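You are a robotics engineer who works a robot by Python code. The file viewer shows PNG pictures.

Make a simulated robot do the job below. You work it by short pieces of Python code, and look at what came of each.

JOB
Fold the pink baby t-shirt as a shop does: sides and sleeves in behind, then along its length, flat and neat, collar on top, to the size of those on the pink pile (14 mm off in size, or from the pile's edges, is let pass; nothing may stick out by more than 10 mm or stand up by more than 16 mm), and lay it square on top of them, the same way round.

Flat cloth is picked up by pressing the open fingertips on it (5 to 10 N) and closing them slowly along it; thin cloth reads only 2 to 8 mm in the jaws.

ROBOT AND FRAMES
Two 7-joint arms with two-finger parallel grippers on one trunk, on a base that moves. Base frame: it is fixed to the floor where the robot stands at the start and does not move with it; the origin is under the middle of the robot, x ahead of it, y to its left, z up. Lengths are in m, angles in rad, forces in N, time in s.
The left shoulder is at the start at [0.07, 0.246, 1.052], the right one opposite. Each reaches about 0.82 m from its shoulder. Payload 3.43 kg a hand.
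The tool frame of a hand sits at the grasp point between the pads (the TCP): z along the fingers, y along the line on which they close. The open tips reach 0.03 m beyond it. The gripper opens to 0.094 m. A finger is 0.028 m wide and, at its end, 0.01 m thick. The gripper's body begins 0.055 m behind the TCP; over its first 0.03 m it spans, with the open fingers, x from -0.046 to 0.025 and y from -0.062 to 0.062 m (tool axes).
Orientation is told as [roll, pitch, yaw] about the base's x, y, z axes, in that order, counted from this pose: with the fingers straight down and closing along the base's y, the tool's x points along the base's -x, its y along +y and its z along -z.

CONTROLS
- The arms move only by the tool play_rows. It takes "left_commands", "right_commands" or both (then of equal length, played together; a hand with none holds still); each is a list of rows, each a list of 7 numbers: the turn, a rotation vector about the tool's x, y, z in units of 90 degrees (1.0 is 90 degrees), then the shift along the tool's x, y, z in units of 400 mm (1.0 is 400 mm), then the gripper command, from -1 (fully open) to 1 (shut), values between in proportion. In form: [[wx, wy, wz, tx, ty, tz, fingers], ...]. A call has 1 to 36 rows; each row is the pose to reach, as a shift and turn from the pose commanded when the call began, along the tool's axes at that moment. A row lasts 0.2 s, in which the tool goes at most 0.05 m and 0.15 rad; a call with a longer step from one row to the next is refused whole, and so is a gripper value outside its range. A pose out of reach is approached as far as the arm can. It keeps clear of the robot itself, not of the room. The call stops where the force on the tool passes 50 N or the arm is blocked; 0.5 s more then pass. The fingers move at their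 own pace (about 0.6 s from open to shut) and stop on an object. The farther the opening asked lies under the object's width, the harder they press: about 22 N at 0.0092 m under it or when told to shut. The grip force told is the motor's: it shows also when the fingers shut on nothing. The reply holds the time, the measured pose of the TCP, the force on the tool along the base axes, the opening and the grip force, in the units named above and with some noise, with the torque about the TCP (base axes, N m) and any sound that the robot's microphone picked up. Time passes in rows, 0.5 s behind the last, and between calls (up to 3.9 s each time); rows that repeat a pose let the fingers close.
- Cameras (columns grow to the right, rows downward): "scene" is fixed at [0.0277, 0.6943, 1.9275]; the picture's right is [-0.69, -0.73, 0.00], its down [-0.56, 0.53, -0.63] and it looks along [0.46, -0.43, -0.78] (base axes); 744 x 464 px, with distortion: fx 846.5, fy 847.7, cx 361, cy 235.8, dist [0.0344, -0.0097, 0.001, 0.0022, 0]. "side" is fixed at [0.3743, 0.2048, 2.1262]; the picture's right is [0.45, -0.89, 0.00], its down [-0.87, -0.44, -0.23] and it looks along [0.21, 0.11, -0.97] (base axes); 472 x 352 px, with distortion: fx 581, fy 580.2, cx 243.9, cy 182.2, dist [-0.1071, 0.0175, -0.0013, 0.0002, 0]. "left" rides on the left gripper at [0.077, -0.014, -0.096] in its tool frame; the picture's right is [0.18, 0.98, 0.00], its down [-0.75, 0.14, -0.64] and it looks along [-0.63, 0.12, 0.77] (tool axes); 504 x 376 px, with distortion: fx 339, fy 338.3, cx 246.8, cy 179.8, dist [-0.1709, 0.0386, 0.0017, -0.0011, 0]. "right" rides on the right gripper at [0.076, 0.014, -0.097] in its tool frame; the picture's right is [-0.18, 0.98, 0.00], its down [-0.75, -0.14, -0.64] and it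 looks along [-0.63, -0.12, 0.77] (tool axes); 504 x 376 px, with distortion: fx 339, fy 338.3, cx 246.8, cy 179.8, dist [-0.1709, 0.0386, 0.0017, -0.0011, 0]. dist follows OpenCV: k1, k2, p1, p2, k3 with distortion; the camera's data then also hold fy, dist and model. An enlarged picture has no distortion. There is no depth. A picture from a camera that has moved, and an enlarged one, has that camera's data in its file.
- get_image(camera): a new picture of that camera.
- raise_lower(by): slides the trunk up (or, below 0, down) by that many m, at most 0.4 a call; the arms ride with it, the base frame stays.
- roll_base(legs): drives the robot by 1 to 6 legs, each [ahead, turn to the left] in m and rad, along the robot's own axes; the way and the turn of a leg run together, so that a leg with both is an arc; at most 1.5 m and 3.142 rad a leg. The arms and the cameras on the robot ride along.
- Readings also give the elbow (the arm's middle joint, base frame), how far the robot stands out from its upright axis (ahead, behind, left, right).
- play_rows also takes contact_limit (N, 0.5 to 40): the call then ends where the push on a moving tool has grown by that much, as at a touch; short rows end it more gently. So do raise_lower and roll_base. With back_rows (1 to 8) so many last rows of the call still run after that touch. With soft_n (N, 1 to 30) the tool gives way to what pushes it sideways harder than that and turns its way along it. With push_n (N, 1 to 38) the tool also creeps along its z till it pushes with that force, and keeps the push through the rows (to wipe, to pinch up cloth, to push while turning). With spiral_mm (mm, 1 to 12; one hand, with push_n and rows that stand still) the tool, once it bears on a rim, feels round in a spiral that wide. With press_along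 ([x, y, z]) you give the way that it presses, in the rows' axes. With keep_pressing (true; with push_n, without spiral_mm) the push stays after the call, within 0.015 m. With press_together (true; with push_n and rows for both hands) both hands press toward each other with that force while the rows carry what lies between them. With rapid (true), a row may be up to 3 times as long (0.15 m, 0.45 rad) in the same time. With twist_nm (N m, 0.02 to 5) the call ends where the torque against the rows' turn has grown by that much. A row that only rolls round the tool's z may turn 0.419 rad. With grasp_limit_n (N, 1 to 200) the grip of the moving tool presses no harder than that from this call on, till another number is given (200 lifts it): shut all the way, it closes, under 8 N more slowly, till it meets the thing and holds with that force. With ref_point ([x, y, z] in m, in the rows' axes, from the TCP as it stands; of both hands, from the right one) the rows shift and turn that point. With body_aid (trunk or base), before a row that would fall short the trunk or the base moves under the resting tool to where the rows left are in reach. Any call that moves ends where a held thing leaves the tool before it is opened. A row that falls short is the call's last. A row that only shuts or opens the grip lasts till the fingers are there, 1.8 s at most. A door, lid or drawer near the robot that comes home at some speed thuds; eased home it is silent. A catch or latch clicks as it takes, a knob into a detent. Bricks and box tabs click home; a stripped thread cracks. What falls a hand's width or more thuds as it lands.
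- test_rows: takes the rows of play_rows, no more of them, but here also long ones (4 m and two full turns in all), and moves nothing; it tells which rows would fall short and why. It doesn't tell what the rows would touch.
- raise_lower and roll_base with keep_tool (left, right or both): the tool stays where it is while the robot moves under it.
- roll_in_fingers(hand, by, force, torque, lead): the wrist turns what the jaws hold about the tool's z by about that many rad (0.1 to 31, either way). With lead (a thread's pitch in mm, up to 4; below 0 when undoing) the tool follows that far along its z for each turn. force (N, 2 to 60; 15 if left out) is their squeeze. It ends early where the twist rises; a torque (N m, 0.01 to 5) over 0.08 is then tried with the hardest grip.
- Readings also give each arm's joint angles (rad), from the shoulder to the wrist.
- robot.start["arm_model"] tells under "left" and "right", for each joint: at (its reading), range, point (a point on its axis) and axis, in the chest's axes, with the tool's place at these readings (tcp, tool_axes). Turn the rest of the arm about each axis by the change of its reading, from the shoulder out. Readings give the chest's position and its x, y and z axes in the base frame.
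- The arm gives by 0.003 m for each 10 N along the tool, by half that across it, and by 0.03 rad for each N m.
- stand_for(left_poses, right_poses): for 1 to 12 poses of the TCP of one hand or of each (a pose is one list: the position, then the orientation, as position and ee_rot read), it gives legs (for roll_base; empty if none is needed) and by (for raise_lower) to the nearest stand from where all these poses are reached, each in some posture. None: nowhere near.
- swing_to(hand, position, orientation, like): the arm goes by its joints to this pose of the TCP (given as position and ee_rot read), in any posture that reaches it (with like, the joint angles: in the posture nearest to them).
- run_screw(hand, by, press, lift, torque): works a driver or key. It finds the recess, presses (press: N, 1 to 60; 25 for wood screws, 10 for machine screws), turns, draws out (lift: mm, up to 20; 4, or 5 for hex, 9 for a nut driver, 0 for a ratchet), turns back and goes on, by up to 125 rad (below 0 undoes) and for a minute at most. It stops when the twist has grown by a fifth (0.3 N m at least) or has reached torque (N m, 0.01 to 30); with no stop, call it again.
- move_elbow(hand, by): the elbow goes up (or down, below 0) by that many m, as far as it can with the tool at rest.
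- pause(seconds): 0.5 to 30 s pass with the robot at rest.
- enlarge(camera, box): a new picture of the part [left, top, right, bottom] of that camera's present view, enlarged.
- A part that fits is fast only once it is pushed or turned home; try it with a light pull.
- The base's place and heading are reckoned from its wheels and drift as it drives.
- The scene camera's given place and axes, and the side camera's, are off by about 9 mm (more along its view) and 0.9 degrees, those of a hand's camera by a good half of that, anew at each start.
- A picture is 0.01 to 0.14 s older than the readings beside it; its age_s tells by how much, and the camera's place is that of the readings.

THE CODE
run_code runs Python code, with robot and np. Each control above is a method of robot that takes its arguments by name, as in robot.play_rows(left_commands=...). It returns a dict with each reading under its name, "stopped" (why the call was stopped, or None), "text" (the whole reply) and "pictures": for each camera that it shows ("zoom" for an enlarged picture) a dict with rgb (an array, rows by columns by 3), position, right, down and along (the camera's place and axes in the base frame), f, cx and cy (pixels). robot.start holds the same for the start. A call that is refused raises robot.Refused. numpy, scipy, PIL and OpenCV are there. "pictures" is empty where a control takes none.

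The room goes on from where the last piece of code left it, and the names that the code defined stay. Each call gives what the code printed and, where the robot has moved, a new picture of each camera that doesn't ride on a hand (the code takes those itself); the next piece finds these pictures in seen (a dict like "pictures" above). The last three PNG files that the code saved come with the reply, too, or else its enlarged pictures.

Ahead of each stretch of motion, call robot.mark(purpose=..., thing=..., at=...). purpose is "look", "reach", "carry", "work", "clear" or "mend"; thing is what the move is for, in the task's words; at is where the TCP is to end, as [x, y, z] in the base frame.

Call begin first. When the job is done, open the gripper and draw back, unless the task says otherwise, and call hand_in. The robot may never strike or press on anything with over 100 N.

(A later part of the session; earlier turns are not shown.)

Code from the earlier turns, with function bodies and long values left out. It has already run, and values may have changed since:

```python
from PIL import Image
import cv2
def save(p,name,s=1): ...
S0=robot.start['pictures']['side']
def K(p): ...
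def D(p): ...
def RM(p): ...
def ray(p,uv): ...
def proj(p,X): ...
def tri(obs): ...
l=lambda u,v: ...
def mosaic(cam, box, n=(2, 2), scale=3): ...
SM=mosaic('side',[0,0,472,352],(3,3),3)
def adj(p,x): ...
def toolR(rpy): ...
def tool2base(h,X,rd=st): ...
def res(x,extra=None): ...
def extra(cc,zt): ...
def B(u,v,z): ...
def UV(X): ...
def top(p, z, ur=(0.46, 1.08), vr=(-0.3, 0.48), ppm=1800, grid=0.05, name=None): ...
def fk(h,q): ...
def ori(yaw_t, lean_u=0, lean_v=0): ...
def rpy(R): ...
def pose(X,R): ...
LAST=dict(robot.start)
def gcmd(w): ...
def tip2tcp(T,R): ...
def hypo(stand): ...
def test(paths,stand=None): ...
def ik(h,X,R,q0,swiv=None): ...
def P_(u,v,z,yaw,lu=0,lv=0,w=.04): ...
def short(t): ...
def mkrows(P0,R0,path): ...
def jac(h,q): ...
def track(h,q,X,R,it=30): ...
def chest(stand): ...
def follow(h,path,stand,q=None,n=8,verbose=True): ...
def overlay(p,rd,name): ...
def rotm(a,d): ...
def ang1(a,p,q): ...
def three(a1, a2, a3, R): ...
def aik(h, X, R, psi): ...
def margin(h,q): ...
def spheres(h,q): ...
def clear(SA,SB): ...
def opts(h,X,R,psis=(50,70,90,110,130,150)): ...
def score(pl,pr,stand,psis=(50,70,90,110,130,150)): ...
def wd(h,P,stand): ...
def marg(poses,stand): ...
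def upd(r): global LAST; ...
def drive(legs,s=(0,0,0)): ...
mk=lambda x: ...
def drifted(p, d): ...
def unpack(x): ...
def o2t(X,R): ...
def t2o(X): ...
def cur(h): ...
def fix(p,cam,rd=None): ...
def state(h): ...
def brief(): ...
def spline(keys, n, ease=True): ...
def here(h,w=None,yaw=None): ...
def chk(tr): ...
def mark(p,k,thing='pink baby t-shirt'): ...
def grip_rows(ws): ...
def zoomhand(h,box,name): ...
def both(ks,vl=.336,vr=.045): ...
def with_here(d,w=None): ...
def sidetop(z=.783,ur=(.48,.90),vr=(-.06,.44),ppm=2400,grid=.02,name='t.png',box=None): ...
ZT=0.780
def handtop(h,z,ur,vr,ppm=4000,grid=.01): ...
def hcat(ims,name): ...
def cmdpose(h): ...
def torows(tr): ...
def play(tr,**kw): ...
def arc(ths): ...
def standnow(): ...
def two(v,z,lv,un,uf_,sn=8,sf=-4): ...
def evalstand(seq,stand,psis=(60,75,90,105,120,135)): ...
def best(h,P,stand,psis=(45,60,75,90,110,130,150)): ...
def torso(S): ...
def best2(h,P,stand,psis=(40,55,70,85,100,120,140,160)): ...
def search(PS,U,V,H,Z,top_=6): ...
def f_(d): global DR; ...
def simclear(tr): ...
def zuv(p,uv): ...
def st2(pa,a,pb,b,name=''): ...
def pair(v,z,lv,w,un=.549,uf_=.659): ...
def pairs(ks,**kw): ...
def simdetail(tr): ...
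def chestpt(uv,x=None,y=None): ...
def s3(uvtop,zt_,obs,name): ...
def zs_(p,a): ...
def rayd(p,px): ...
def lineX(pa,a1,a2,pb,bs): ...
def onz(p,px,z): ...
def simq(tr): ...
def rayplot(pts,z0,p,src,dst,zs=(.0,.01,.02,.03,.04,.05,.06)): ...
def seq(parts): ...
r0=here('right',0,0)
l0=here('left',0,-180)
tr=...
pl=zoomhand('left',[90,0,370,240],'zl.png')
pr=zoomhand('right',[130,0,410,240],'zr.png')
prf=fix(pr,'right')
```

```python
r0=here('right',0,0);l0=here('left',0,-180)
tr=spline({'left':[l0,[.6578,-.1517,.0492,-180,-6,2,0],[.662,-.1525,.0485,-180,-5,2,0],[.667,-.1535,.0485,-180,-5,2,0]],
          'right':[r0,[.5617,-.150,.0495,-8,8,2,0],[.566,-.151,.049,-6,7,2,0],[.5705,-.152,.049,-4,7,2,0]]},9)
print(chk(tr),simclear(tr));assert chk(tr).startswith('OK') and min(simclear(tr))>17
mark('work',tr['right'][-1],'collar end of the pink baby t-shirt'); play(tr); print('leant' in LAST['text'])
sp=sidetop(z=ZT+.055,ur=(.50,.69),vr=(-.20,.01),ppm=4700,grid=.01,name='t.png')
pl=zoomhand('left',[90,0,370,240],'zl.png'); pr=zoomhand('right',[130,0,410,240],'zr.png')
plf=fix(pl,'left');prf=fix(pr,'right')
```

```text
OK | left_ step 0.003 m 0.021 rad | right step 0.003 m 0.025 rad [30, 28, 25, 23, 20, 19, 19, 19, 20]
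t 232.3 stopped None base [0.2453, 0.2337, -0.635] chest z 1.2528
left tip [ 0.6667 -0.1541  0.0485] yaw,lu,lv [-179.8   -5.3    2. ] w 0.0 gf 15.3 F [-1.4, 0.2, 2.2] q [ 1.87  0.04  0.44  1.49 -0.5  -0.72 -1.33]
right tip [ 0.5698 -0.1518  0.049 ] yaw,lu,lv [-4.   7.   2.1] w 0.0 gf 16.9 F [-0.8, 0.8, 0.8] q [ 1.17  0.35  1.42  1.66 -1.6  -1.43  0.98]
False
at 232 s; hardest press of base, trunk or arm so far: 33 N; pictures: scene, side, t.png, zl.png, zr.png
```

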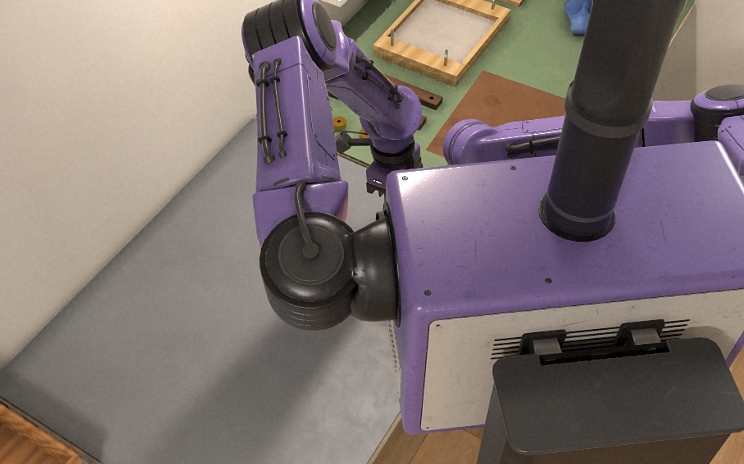

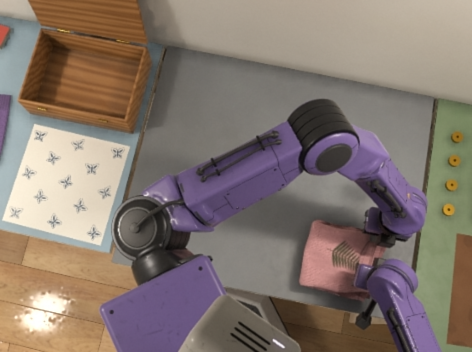

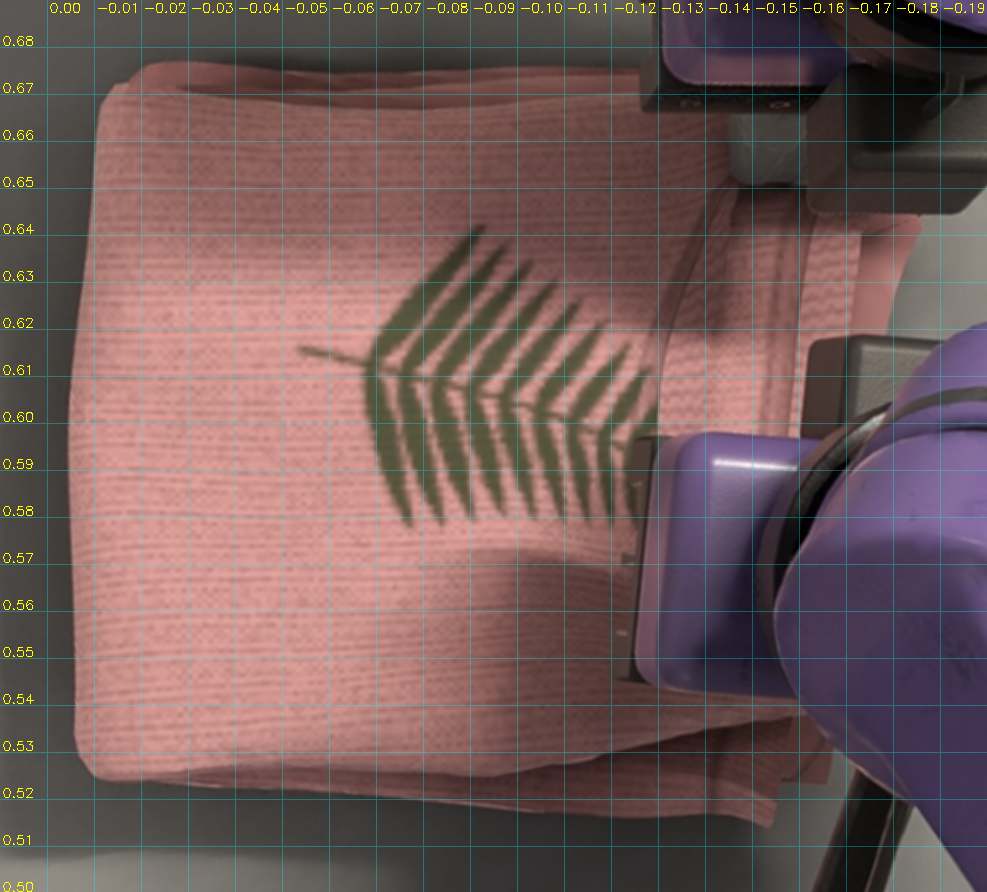

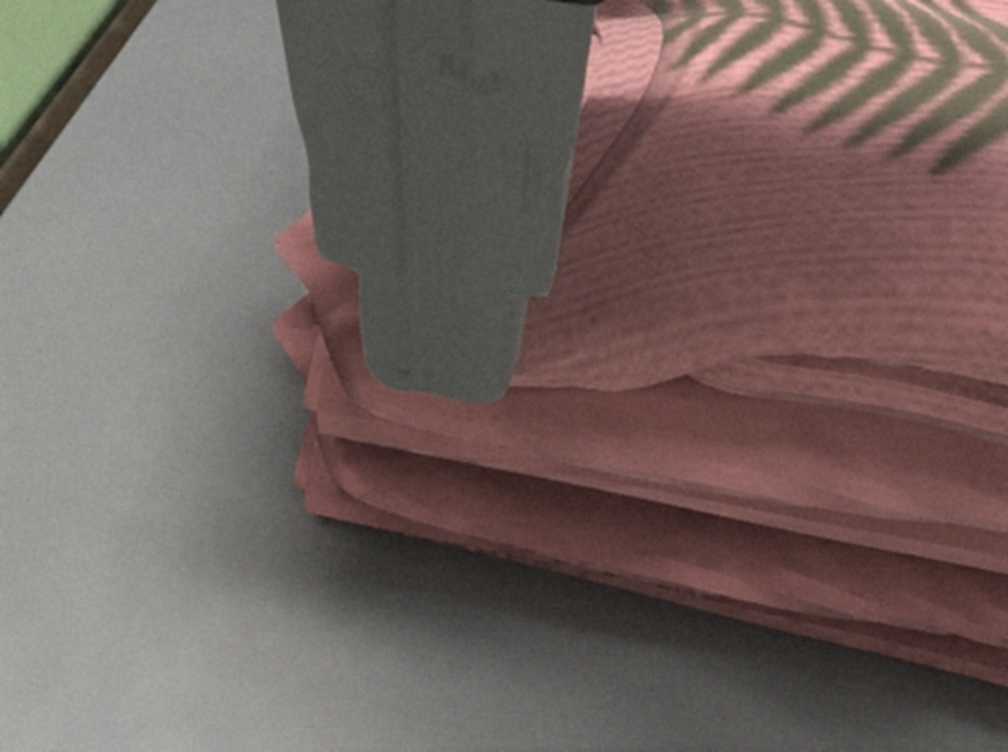

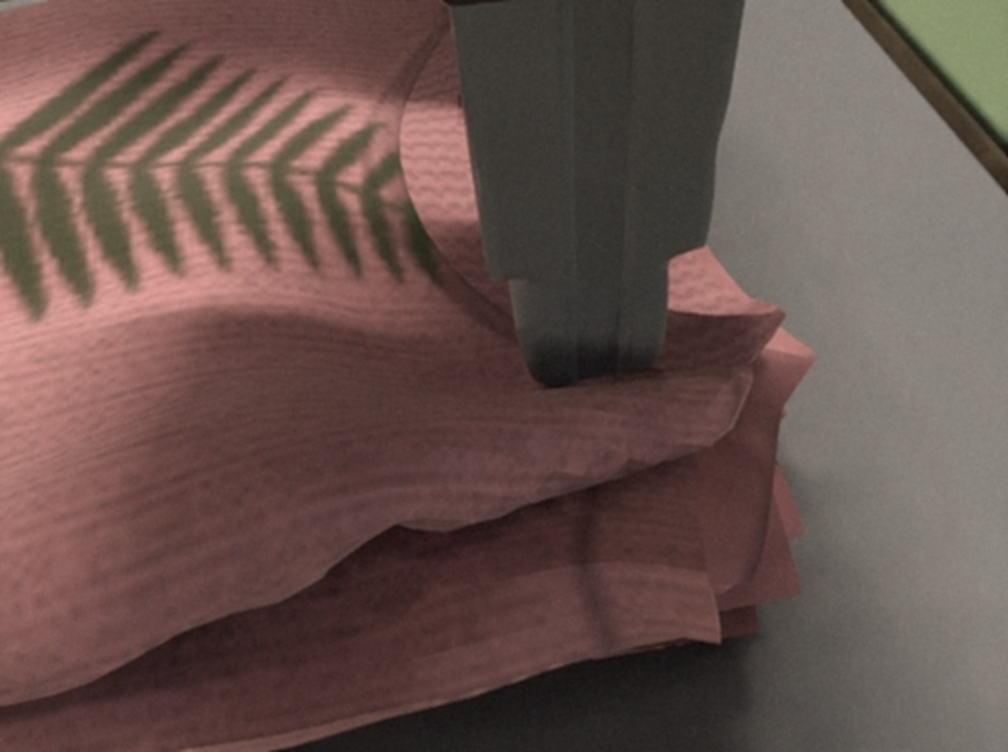

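```python
r0=here('right',0,0);l0=here('left',0,-180)
tr=spline({'left':[l0,[.667,-.154,.072,-180,-7,3,0],[.680,-.160,.098,-180,-12,8,0],[.705,-.160,.105,-180,-18,12,0]],
          'right':[r0,[.570,-.152,.076,-4,8,3,0],[.540,-.146,.096,-1,12,6,0],[.497,-.138,.085,0,18,8,0]]},8)
print(chk(tr),simclear(tr));assert chk(tr).startswith('OK') and min(simclear(tr))>17
mark('reach',tr['right'][-1],'near edge of the pink baby t-shirt'); play(tr); print('leant' in LAST['text'])
sp=sidetop(z=ZT+.055,ur=(.50,.69),vr=(-.20,.01),ppm=4700,grid=.01,name='t.png')
pl=zoomhand('left',[60,100,380,330],'zl.png'); pr=zoomhand('right',[60,110,440,300],'zr.png')
plf=fix(pl,'left');prf=fix(pr,'right')
```

```text
OK | left_ step 0.017 m 0.066 rad | right step 0.021 m 0.054 rad [22, 25, 35, 69, 103, 135, 161, 164]
t 234.4 stopped None base [0.2453, 0.2337, -0.635] chest z 1.2528
left tip [ 0.7052 -0.1603  0.105 ] yaw,lu,lv [179.9 -17.9  12. ] w 0.0 gf 16.3 F [-0.4, -0.1, 1.4] q [ 1.79  0.18  0.58  1.17 -0.14 -1.32 -1.42]
right tip [ 0.4973 -0.138   0.0848] yaw,lu,lv [ 0.1 18.   7.9] w 0.0 gf 17.6 F [0.6, 0.3, -0.6] q [ 1.1   0.74  1.46  2.11 -1.8  -1.24  0.92]
False
at 234 s; hardest press of base, trunk or arm so far: 33 N; pictures: scene, side, t.png, zl.png, zr.png
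```

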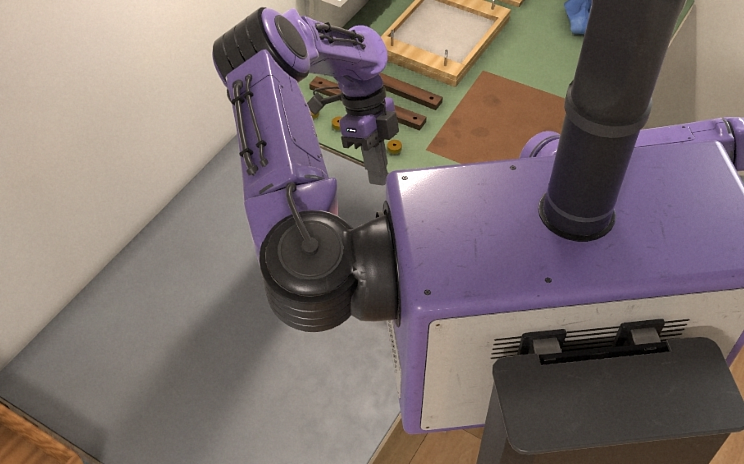

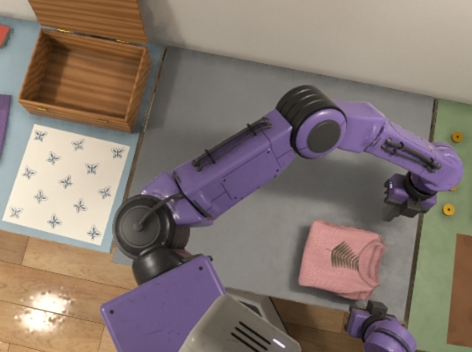

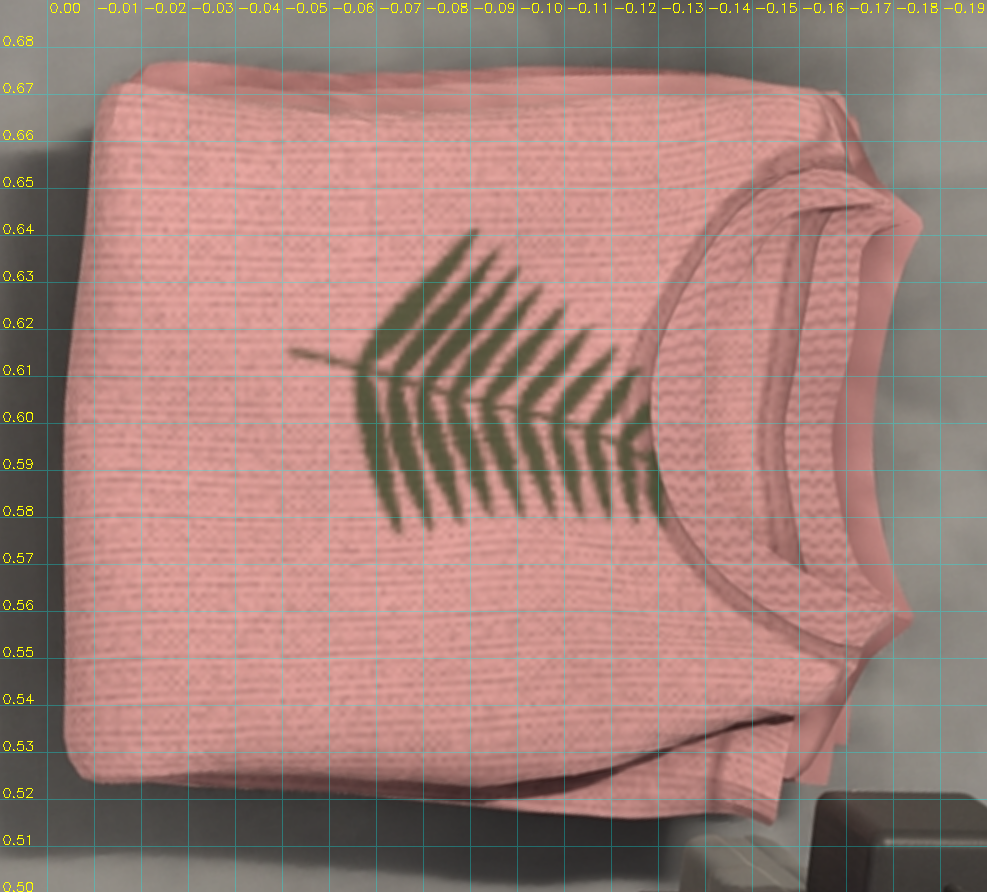

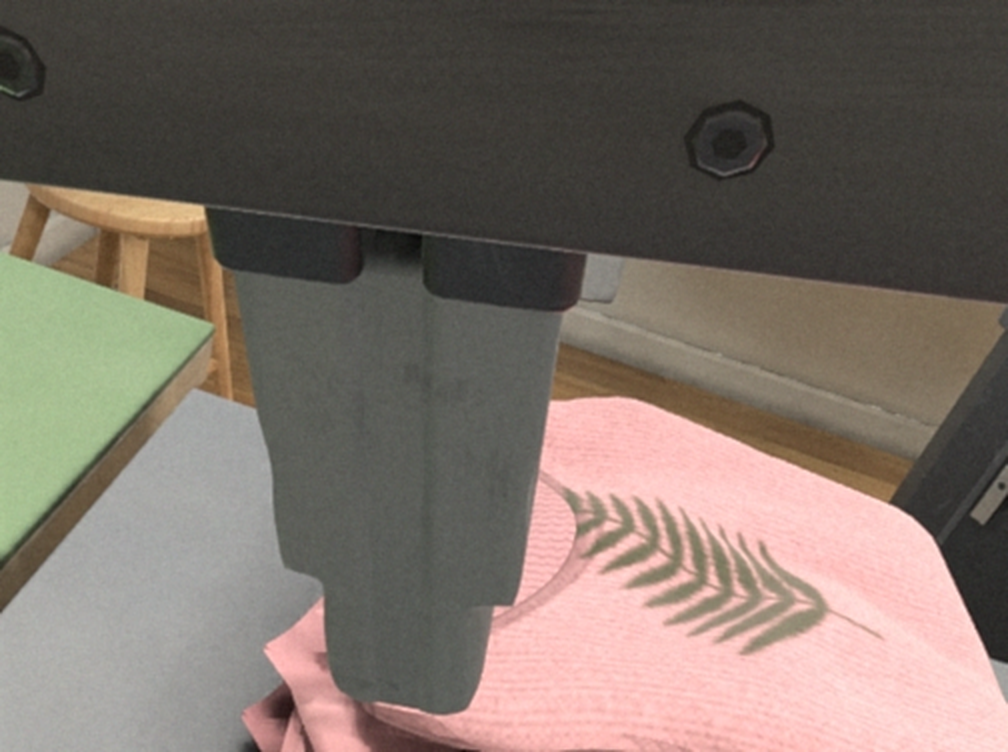

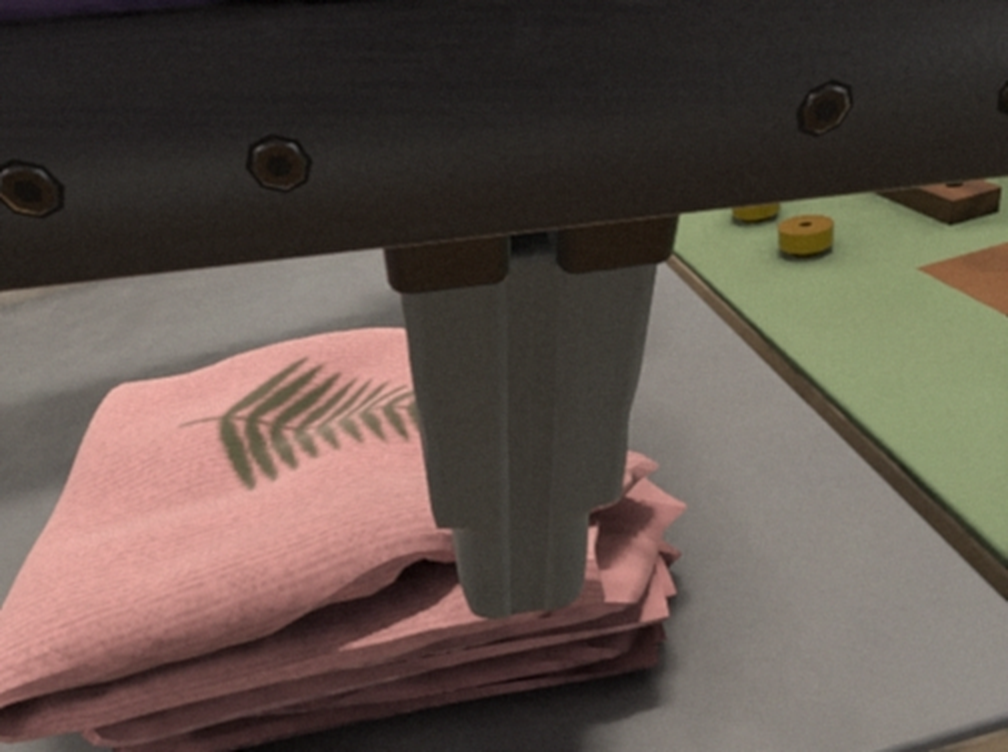

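```python
def onu(p,px,u):
    o,d=rayd(p,px);a=UV(o);b=UV(o+d)-a;return (a+b*(u-a[0])/b[0]-[0,0,ZT]).round(4)
for px in[(560,402),(620,398),(700,428),(800,470),(900,508)]:
    print('L',px,[onu(plf,px,u).tolist() for u in(.535,.545,.555)])
for px in[(125,385),(200,368),(290,338),(370,328),(405,330)]:
    print('R',px,[onu(prf,px,u).tolist() for u in(.64,.65,.66)])
Z=ZT+.055
s3((.641,-.091),Z,[(plf,(742,653)),(prf,(305,359))],'far leaf 1')
s3((.577,-.075),Z,[(plf,(762,540)),(prf,(252,488))],'near leaf 1')
s3((.6115,-.066),Z,[(plf,(825,605)),(prf,(222,418))],'fern base')
s3((.615,-.052),Z,[(plf,(882,637)),(prf,(182,424))],'stem end')
pl=zoomhand('left',[90,20,330,230],'zl.png'); pr=zoomhand('right',[170,40,460,220],'zr.png')
plf=fix(pl,'left');prf=fix(pr,'right')
```

```text
L (560, 402) [[0.535, -0.1332, 0.0642], [0.545, -0.1343, 0.0691], [0.555, -0.1355, 0.0739]]
L (620, 398) [[0.535, -0.1165, 0.0721], [0.545, -0.1183, 0.0766], [0.555, -0.12, 0.0812]]
L (700, 428) [[0.535, -0.0902, 0.0712], [0.545, -0.0928, 0.0758], [0.555, -0.0955, 0.0804]]
L (800, 470) [[0.535, -0.0564, 0.0687], [0.545, -0.0603, 0.0734], [0.555, -0.0642, 0.078]]
L (900, 508) [[0.535, -0.0231, 0.0674], [0.545, -0.0282, 0.0722], [0.555, -0.0332, 0.0769]]
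R (125, 385) [[0.64, -0.0305, 0.0748], [0.65, -0.0264, 0.0707], [0.66, -0.0224, 0.0666]]
R (200, 368) [[0.64, -0.0552, 0.074], [0.65, -0.0521, 0.0698], [0.66, -0.0489, 0.0657]]
R (290, 338) [[0.64, -0.0863, 0.0763], [0.65, -0.0844, 0.0722], [0.66, -0.0825, 0.0682]]
R (370, 328) [[0.64, -0.1123, 0.0726], [0.65, -0.1114, 0.0684], [0.66, -0.1105, 0.0643]]
R (405, 330) [[0.64, -0.1233, 0.0688], [0.65, -0.1228, 0.0645], [0.66, -0.1223, 0.0601]]
far leaf 1 [ 0.6382 -0.088   0.0696] [[-1.8, 0.1], [4.2, -0.2], [1.7, 1.2]]
near leaf 1 [ 0.5762 -0.0732  0.0636] [[-1.2, -0.9], [3.5, 0.4], [2.6, 0.5]]
fern base [ 0.6092 -0.0637  0.0704] [[-0.7, -0.1], [3.2, -0.4], [2.1, 0.9]]
stem end [ 0.6132 -0.05    0.0697] [[-0.4, -1.2], [4.2, 0.2], [2.8, 0.5]]
at 234 s; hardest press of base, trunk or arm so far: 33 N; pictures: zl.png, zr.png
```

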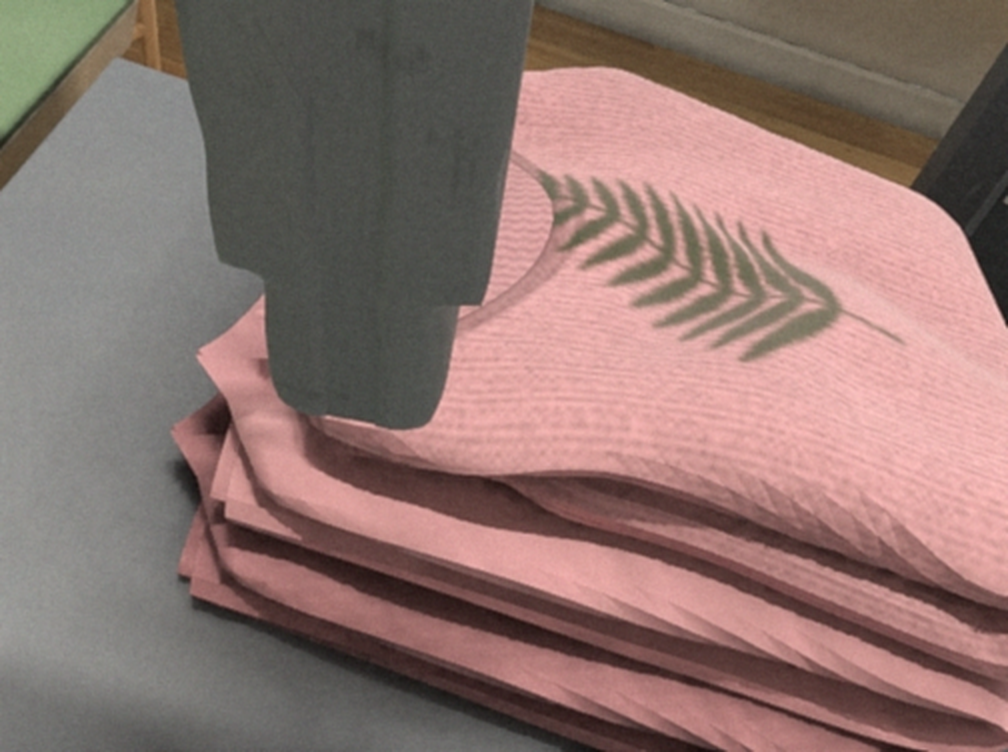

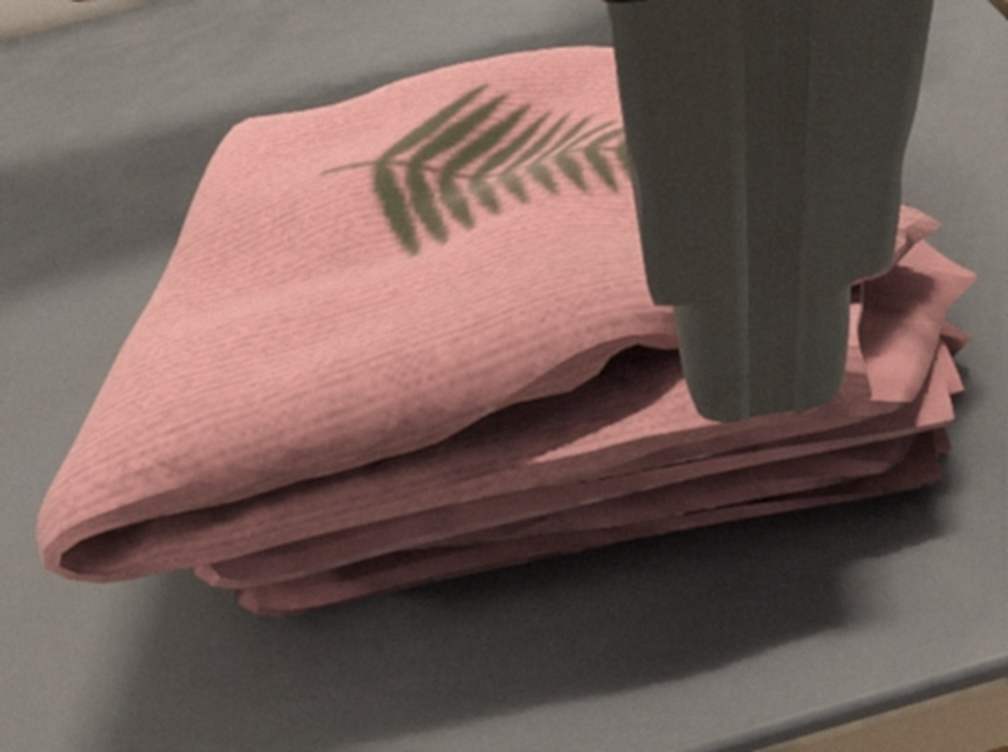

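```python
print(SM['position'],sp['position'],S0['position'])
SMf=fix(SM,'side') if np.linalg.norm(np.array(SM['position'])-np.array(sp['position']))>1e-4 else SM
UR=(.50,.70);VR=(-.21,.02);PP=4000
def pmask(im):
    f=cv2.GaussianBlur(im,(0,0),1.5).astype(float);m=((f[...,0]-f[...,1])/(f[...,0]+10)>.16).astype(np.uint8)
    cs_=cv2.findContours(m,cv2.RETR_EXTERNAL,cv2.CHAIN_APPROX_NONE)[0];return max(cs_,key=cv2.contourArea)
a=top(SMf,ZT+.027,UR,VR,PP,0);a0=a.copy();a0[:,:60]=100
cp_=pmask(a0)
def cmpare(p,z=.057,name='t2.png'):
    b=top(p,ZT+z,UR,VR,PP,.01);o=b.copy();cv2.drawContours(o,[cp_],-1,(255,255,0),1);Image.fromarray(o).save(name)
a=top(SMf,ZT+.027,UR,VR,PP,.01);cv2.drawContours(a,[cp_],-1,(255,255,0),1);Image.fromarray(a).save('t3.png')
cmpare(sp)
c=cp_[:,0];uu=UR[1]-c[:,1]/PP;vv=VR[1]-c[:,0]/PP;print(uu.min(),uu.max(),vv.min(),vv.max())
```

```text
[0.3743 0.2048 2.1262] [0.37486957 0.20723199 2.13211867] [0.3743 0.2048 2.1262]
0.526 0.6829999999999999 -0.18825 -0.005250000000000001
at 234 s; hardest press of base, trunk or arm so far: 33 N; pictures: t3.png, t2.png
```

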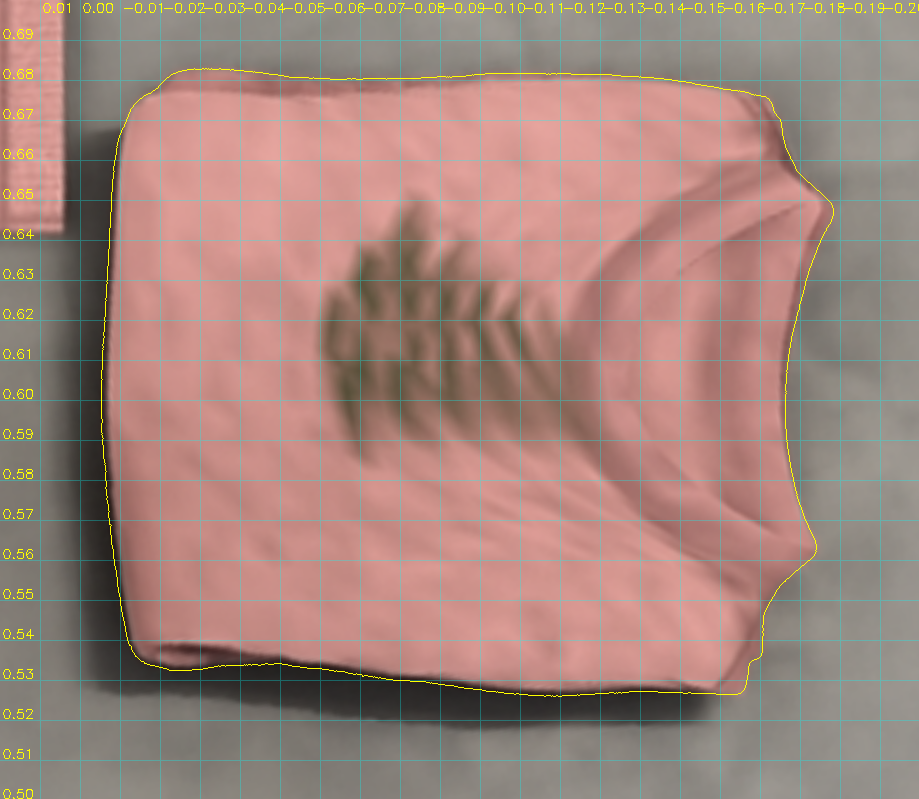

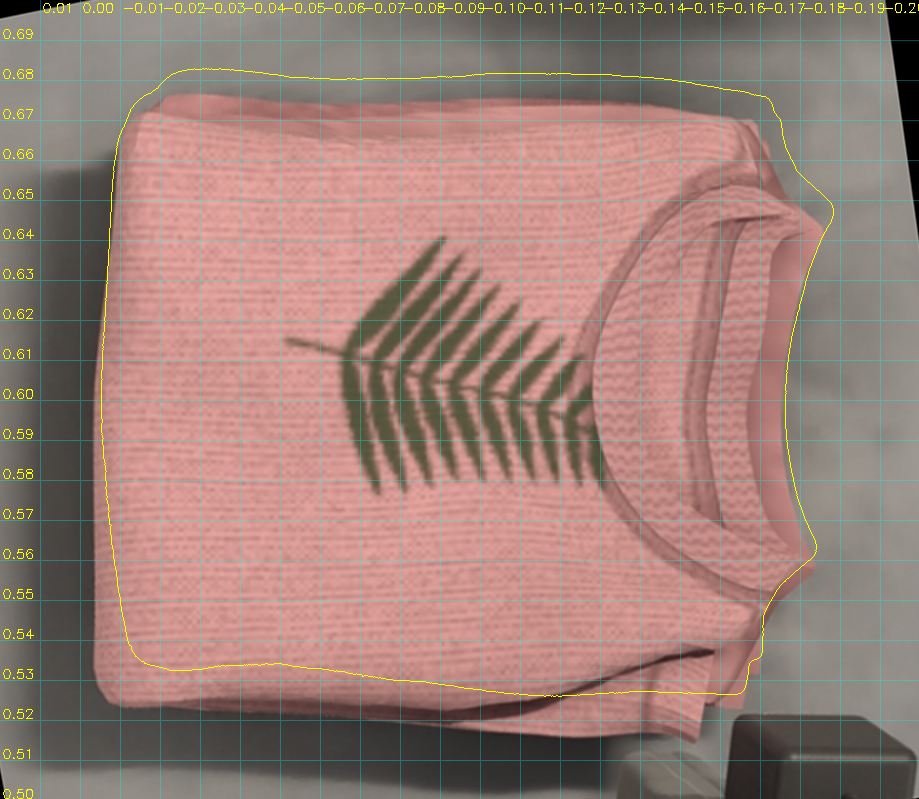

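```python
r0=here('right',0,0)
tr=spline({'right':[r0,[.494,-.098,.078,0,10,4,.06],[.493,-.073,.060,-1,4,0,.093],[.495,-.071,.041,-1,3,0,.093]]},7)
print(chk(tr),simclear(tr));assert chk(tr).startswith('OK') and min(simclear(tr))>17
mark('reach',tr['right'][-1],'near edge of the pink baby t-shirt'); play(tr); print('leant' in LAST['text'])
pr=zoomhand('right',[0,0,504,260],'zr.png')
sp=sidetop(z=ZT+.055,ur=(.48,.69),vr=(-.20,.01),ppm=4300,grid=.01,name='t.png')
```

```text
OK | right step 0.019 m 0.077 rad [160, 151, 142, 131, 125, 129, 133]
t 236.4 stopped None base [0.2453, 0.2337, -0.635] chest z 1.2525
left tip [ 0.7053 -0.1602  0.105 ] yaw,lu,lv [179.9 -17.9  12. ] w 0.0 gf 16.1 F [-0.3, -0.2, 1.5] q [ 1.79  0.18  0.58  1.17 -0.14 -1.32 -1.42]
right tip [ 0.4952 -0.0709  0.0403] yaw,lu,lv [-1.   2.9 -0.1] w 0.0935 gf 0.1 F [1.1, 0.8, -0.6] q [ 1.12  0.36  1.32  1.94 -1.69 -1.59  1.29]
False
at 236 s; hardest press of base, trunk or arm so far: 33 N; pictures: scene, side, zr.png, t.png
```

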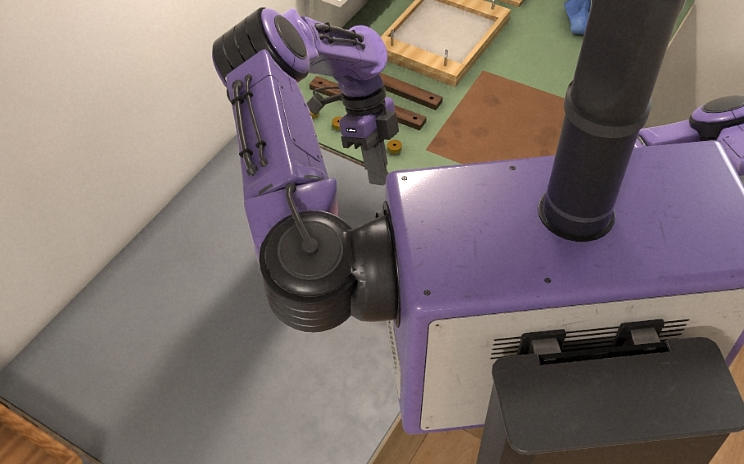

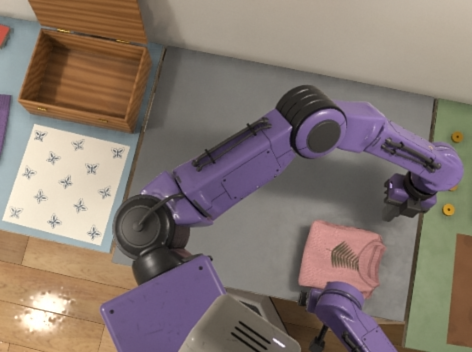

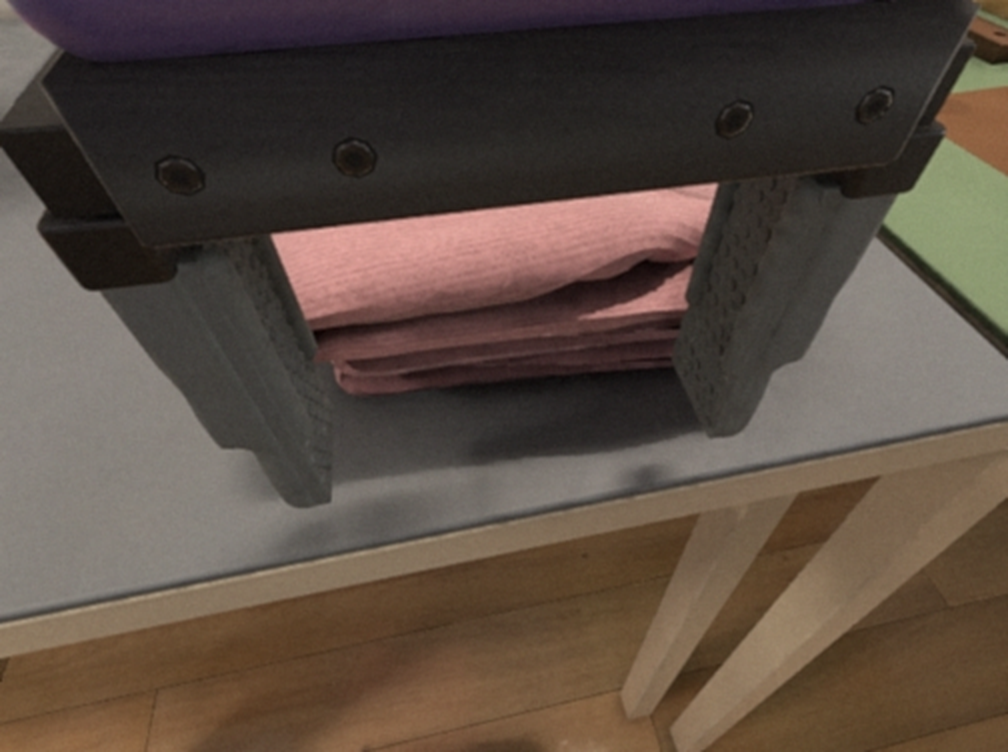

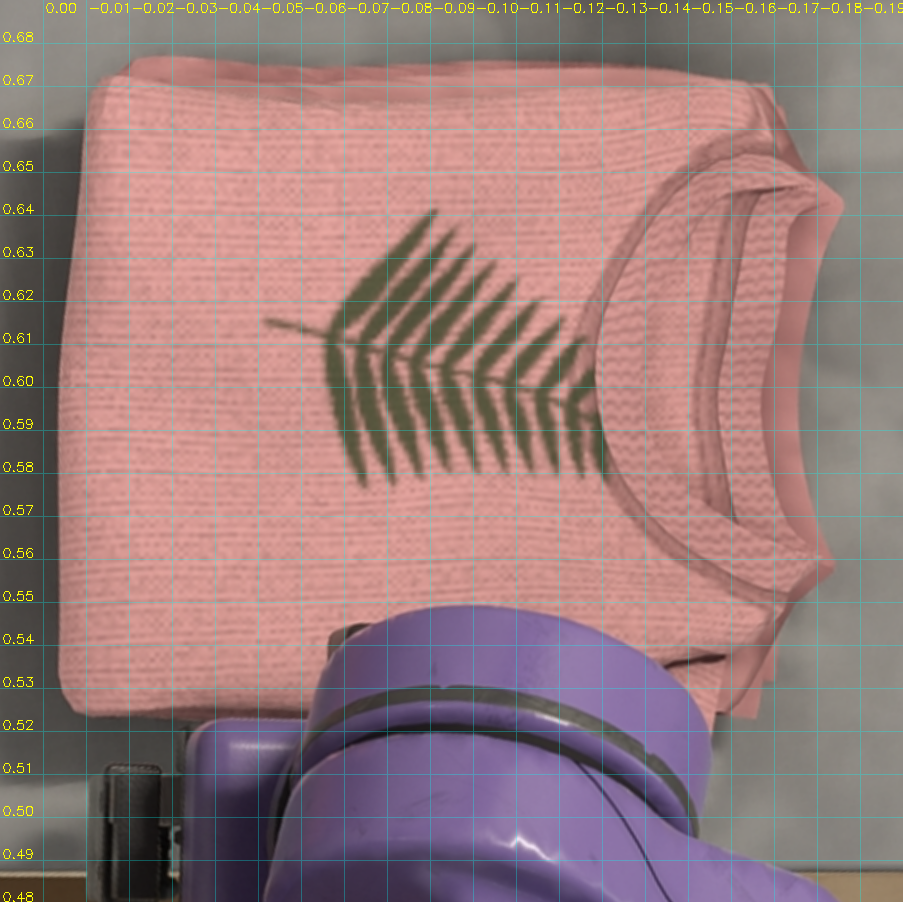

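```python
r0=here('right',.093,0)
tr=spline({'right':[r0,[.508,-.071,.0405,-1,3,0,.093],[.519,-.071,.042,-1,3,0,.093]]},7)
mark('work',tr['right'][-1],'near edge of the pink baby t-shirt'); play(tr,contact_limit=4); print('leant' in LAST['text'])
pr=zoomhand('right',[0,0,504,260],'zr.png');pl=zoomhand('left',[90,20,330,230],'zl.png')
sp=sidetop(z=ZT+.055,ur=(.48,.69),vr=(-.20,.01),ppm=4300,grid=.01,name='t.png')
```

```text
t 238.3 stopped None base [0.2453, 0.2337, -0.635] chest z 1.2525
left tip [ 0.7052 -0.1603  0.1049] yaw,lu,lv [179.9 -17.9  12. ] w 0.0 gf 15.4 F [-0.4, 0.0, 1.2] q [ 1.79  0.18  0.58  1.17 -0.14 -1.32 -1.42]
right tip [ 0.5187 -0.0714  0.0419] yaw,lu,lv [-1.   2.9  0.1] w 0.0935 gf 0.0 F [0.1, 0.5, -0.1] q [ 1.14  0.29  1.33  1.85 -1.65 -1.58  1.26]
False
at 240 s; hardest press of base, trunk or arm so far: 33 N; pictures: scene, side, zr.png, zl.png, t.png
```

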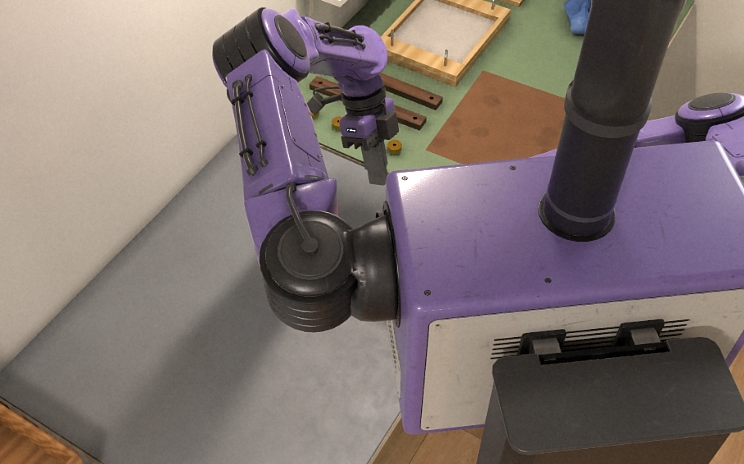

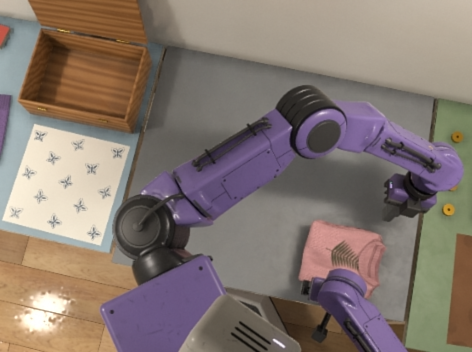

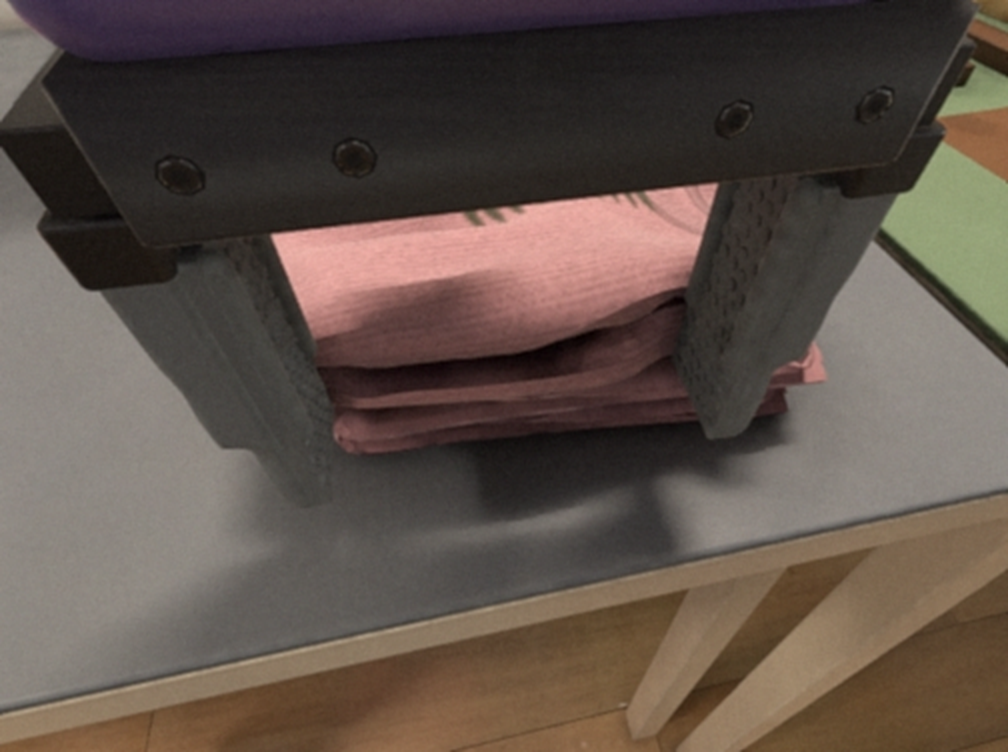

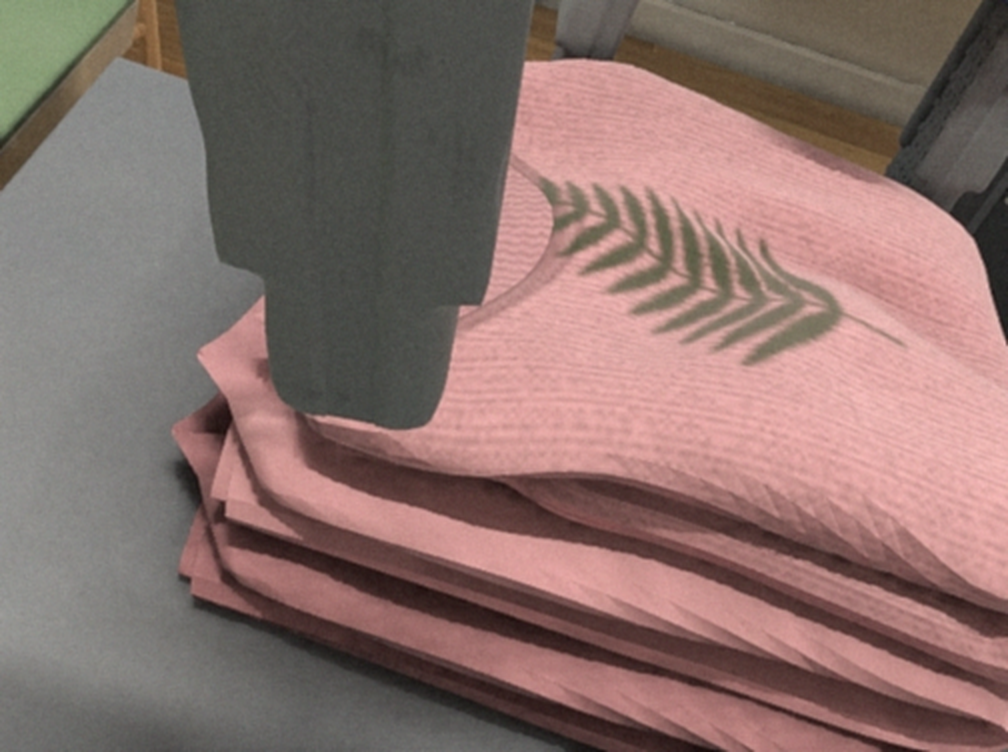

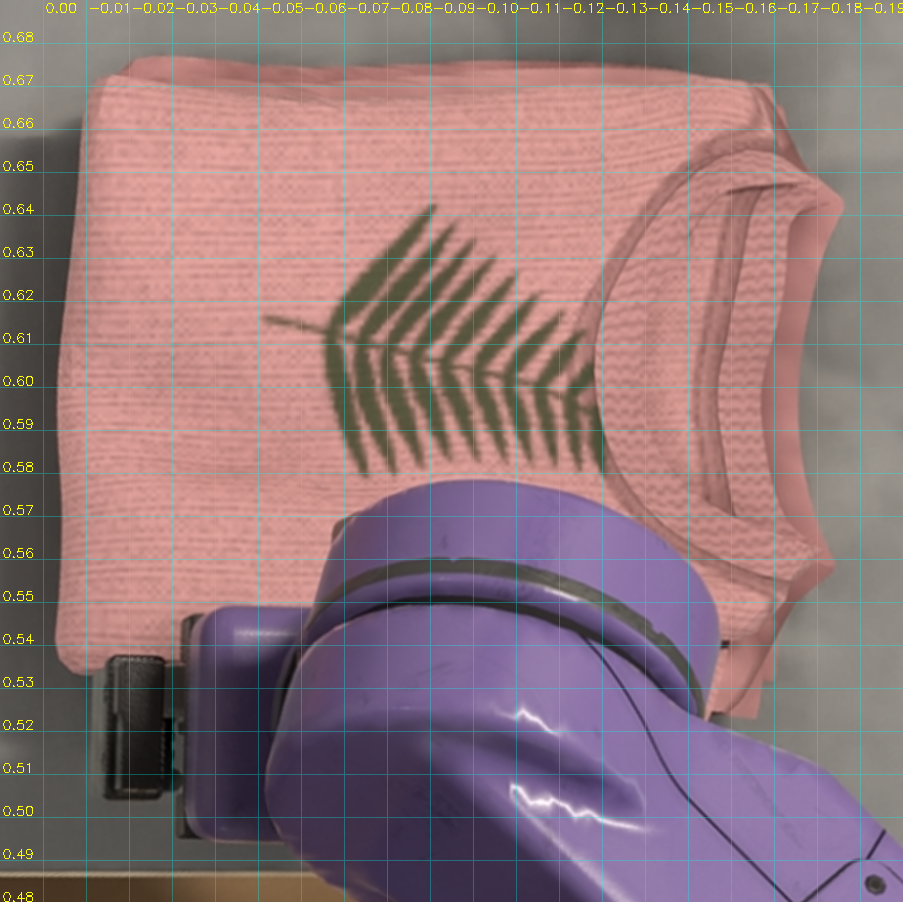

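```python
l0=here('left',0,-180)
A=spline({'left':[l0,[.672,-.100,.102,-180,-9,5,.045],[.651,-.063,.085,-180,-4,0,.070],[.650,-.061,.0555,-180,-3,-1.5,.070]]},9)
Bq=spline({'left':[A['left'][-1],[.6595,-.061,.055,-180,-3,-1.5,.070]]},6)
tr=seq([A,Bq])
print(chk(tr),simclear(tr));assert chk(tr).startswith('OK') and min(simclear(tr))>17
mark('work',tr['left'][-1],'far side of the pink baby t-shirt'); play(tr); print('leant' in LAST['text'])
pr=zoomhand('right',[0,0,504,260],'zr.png');pl=zoomhand('left',[0,0,504,260],'zl.png')
sp=sidetop(z=ZT+.055,ur=(.48,.69),vr=(-.20,.01),ppm=4300,grid=.01,name='t.png')
```

```text
OK | left_ step 0.024 m 0.061 rad [129, 117, 102, 89, 72, 55, 49, 47, 46, 47, 49, 51, 53, 54, 55]
t 243.3 stopped None base [0.2453, 0.2337, -0.635] chest z 1.2524
left tip [ 0.6592 -0.0607  0.0552] yaw,lu,lv [179.9  -3.   -1.4] w 0.0699 gf 0.0 F [-1.1, 0.5, 1.4] q [ 2.09  0.02  0.26  1.94 -0.74 -0.28 -1.26]
right tip [ 0.5188 -0.0714  0.042 ] yaw,lu,lv [-1.   2.9  0.1] w 0.0935 gf 0.0 F [-0.1, 0.5, 0.1] q [ 1.14  0.29  1.33  1.85 -1.65 -1.58  1.26]
False
at 247 s; hardest press of base, trunk or arm so far: 33 N; pictures: scene, side, zr.png, zl.png, t.png
```

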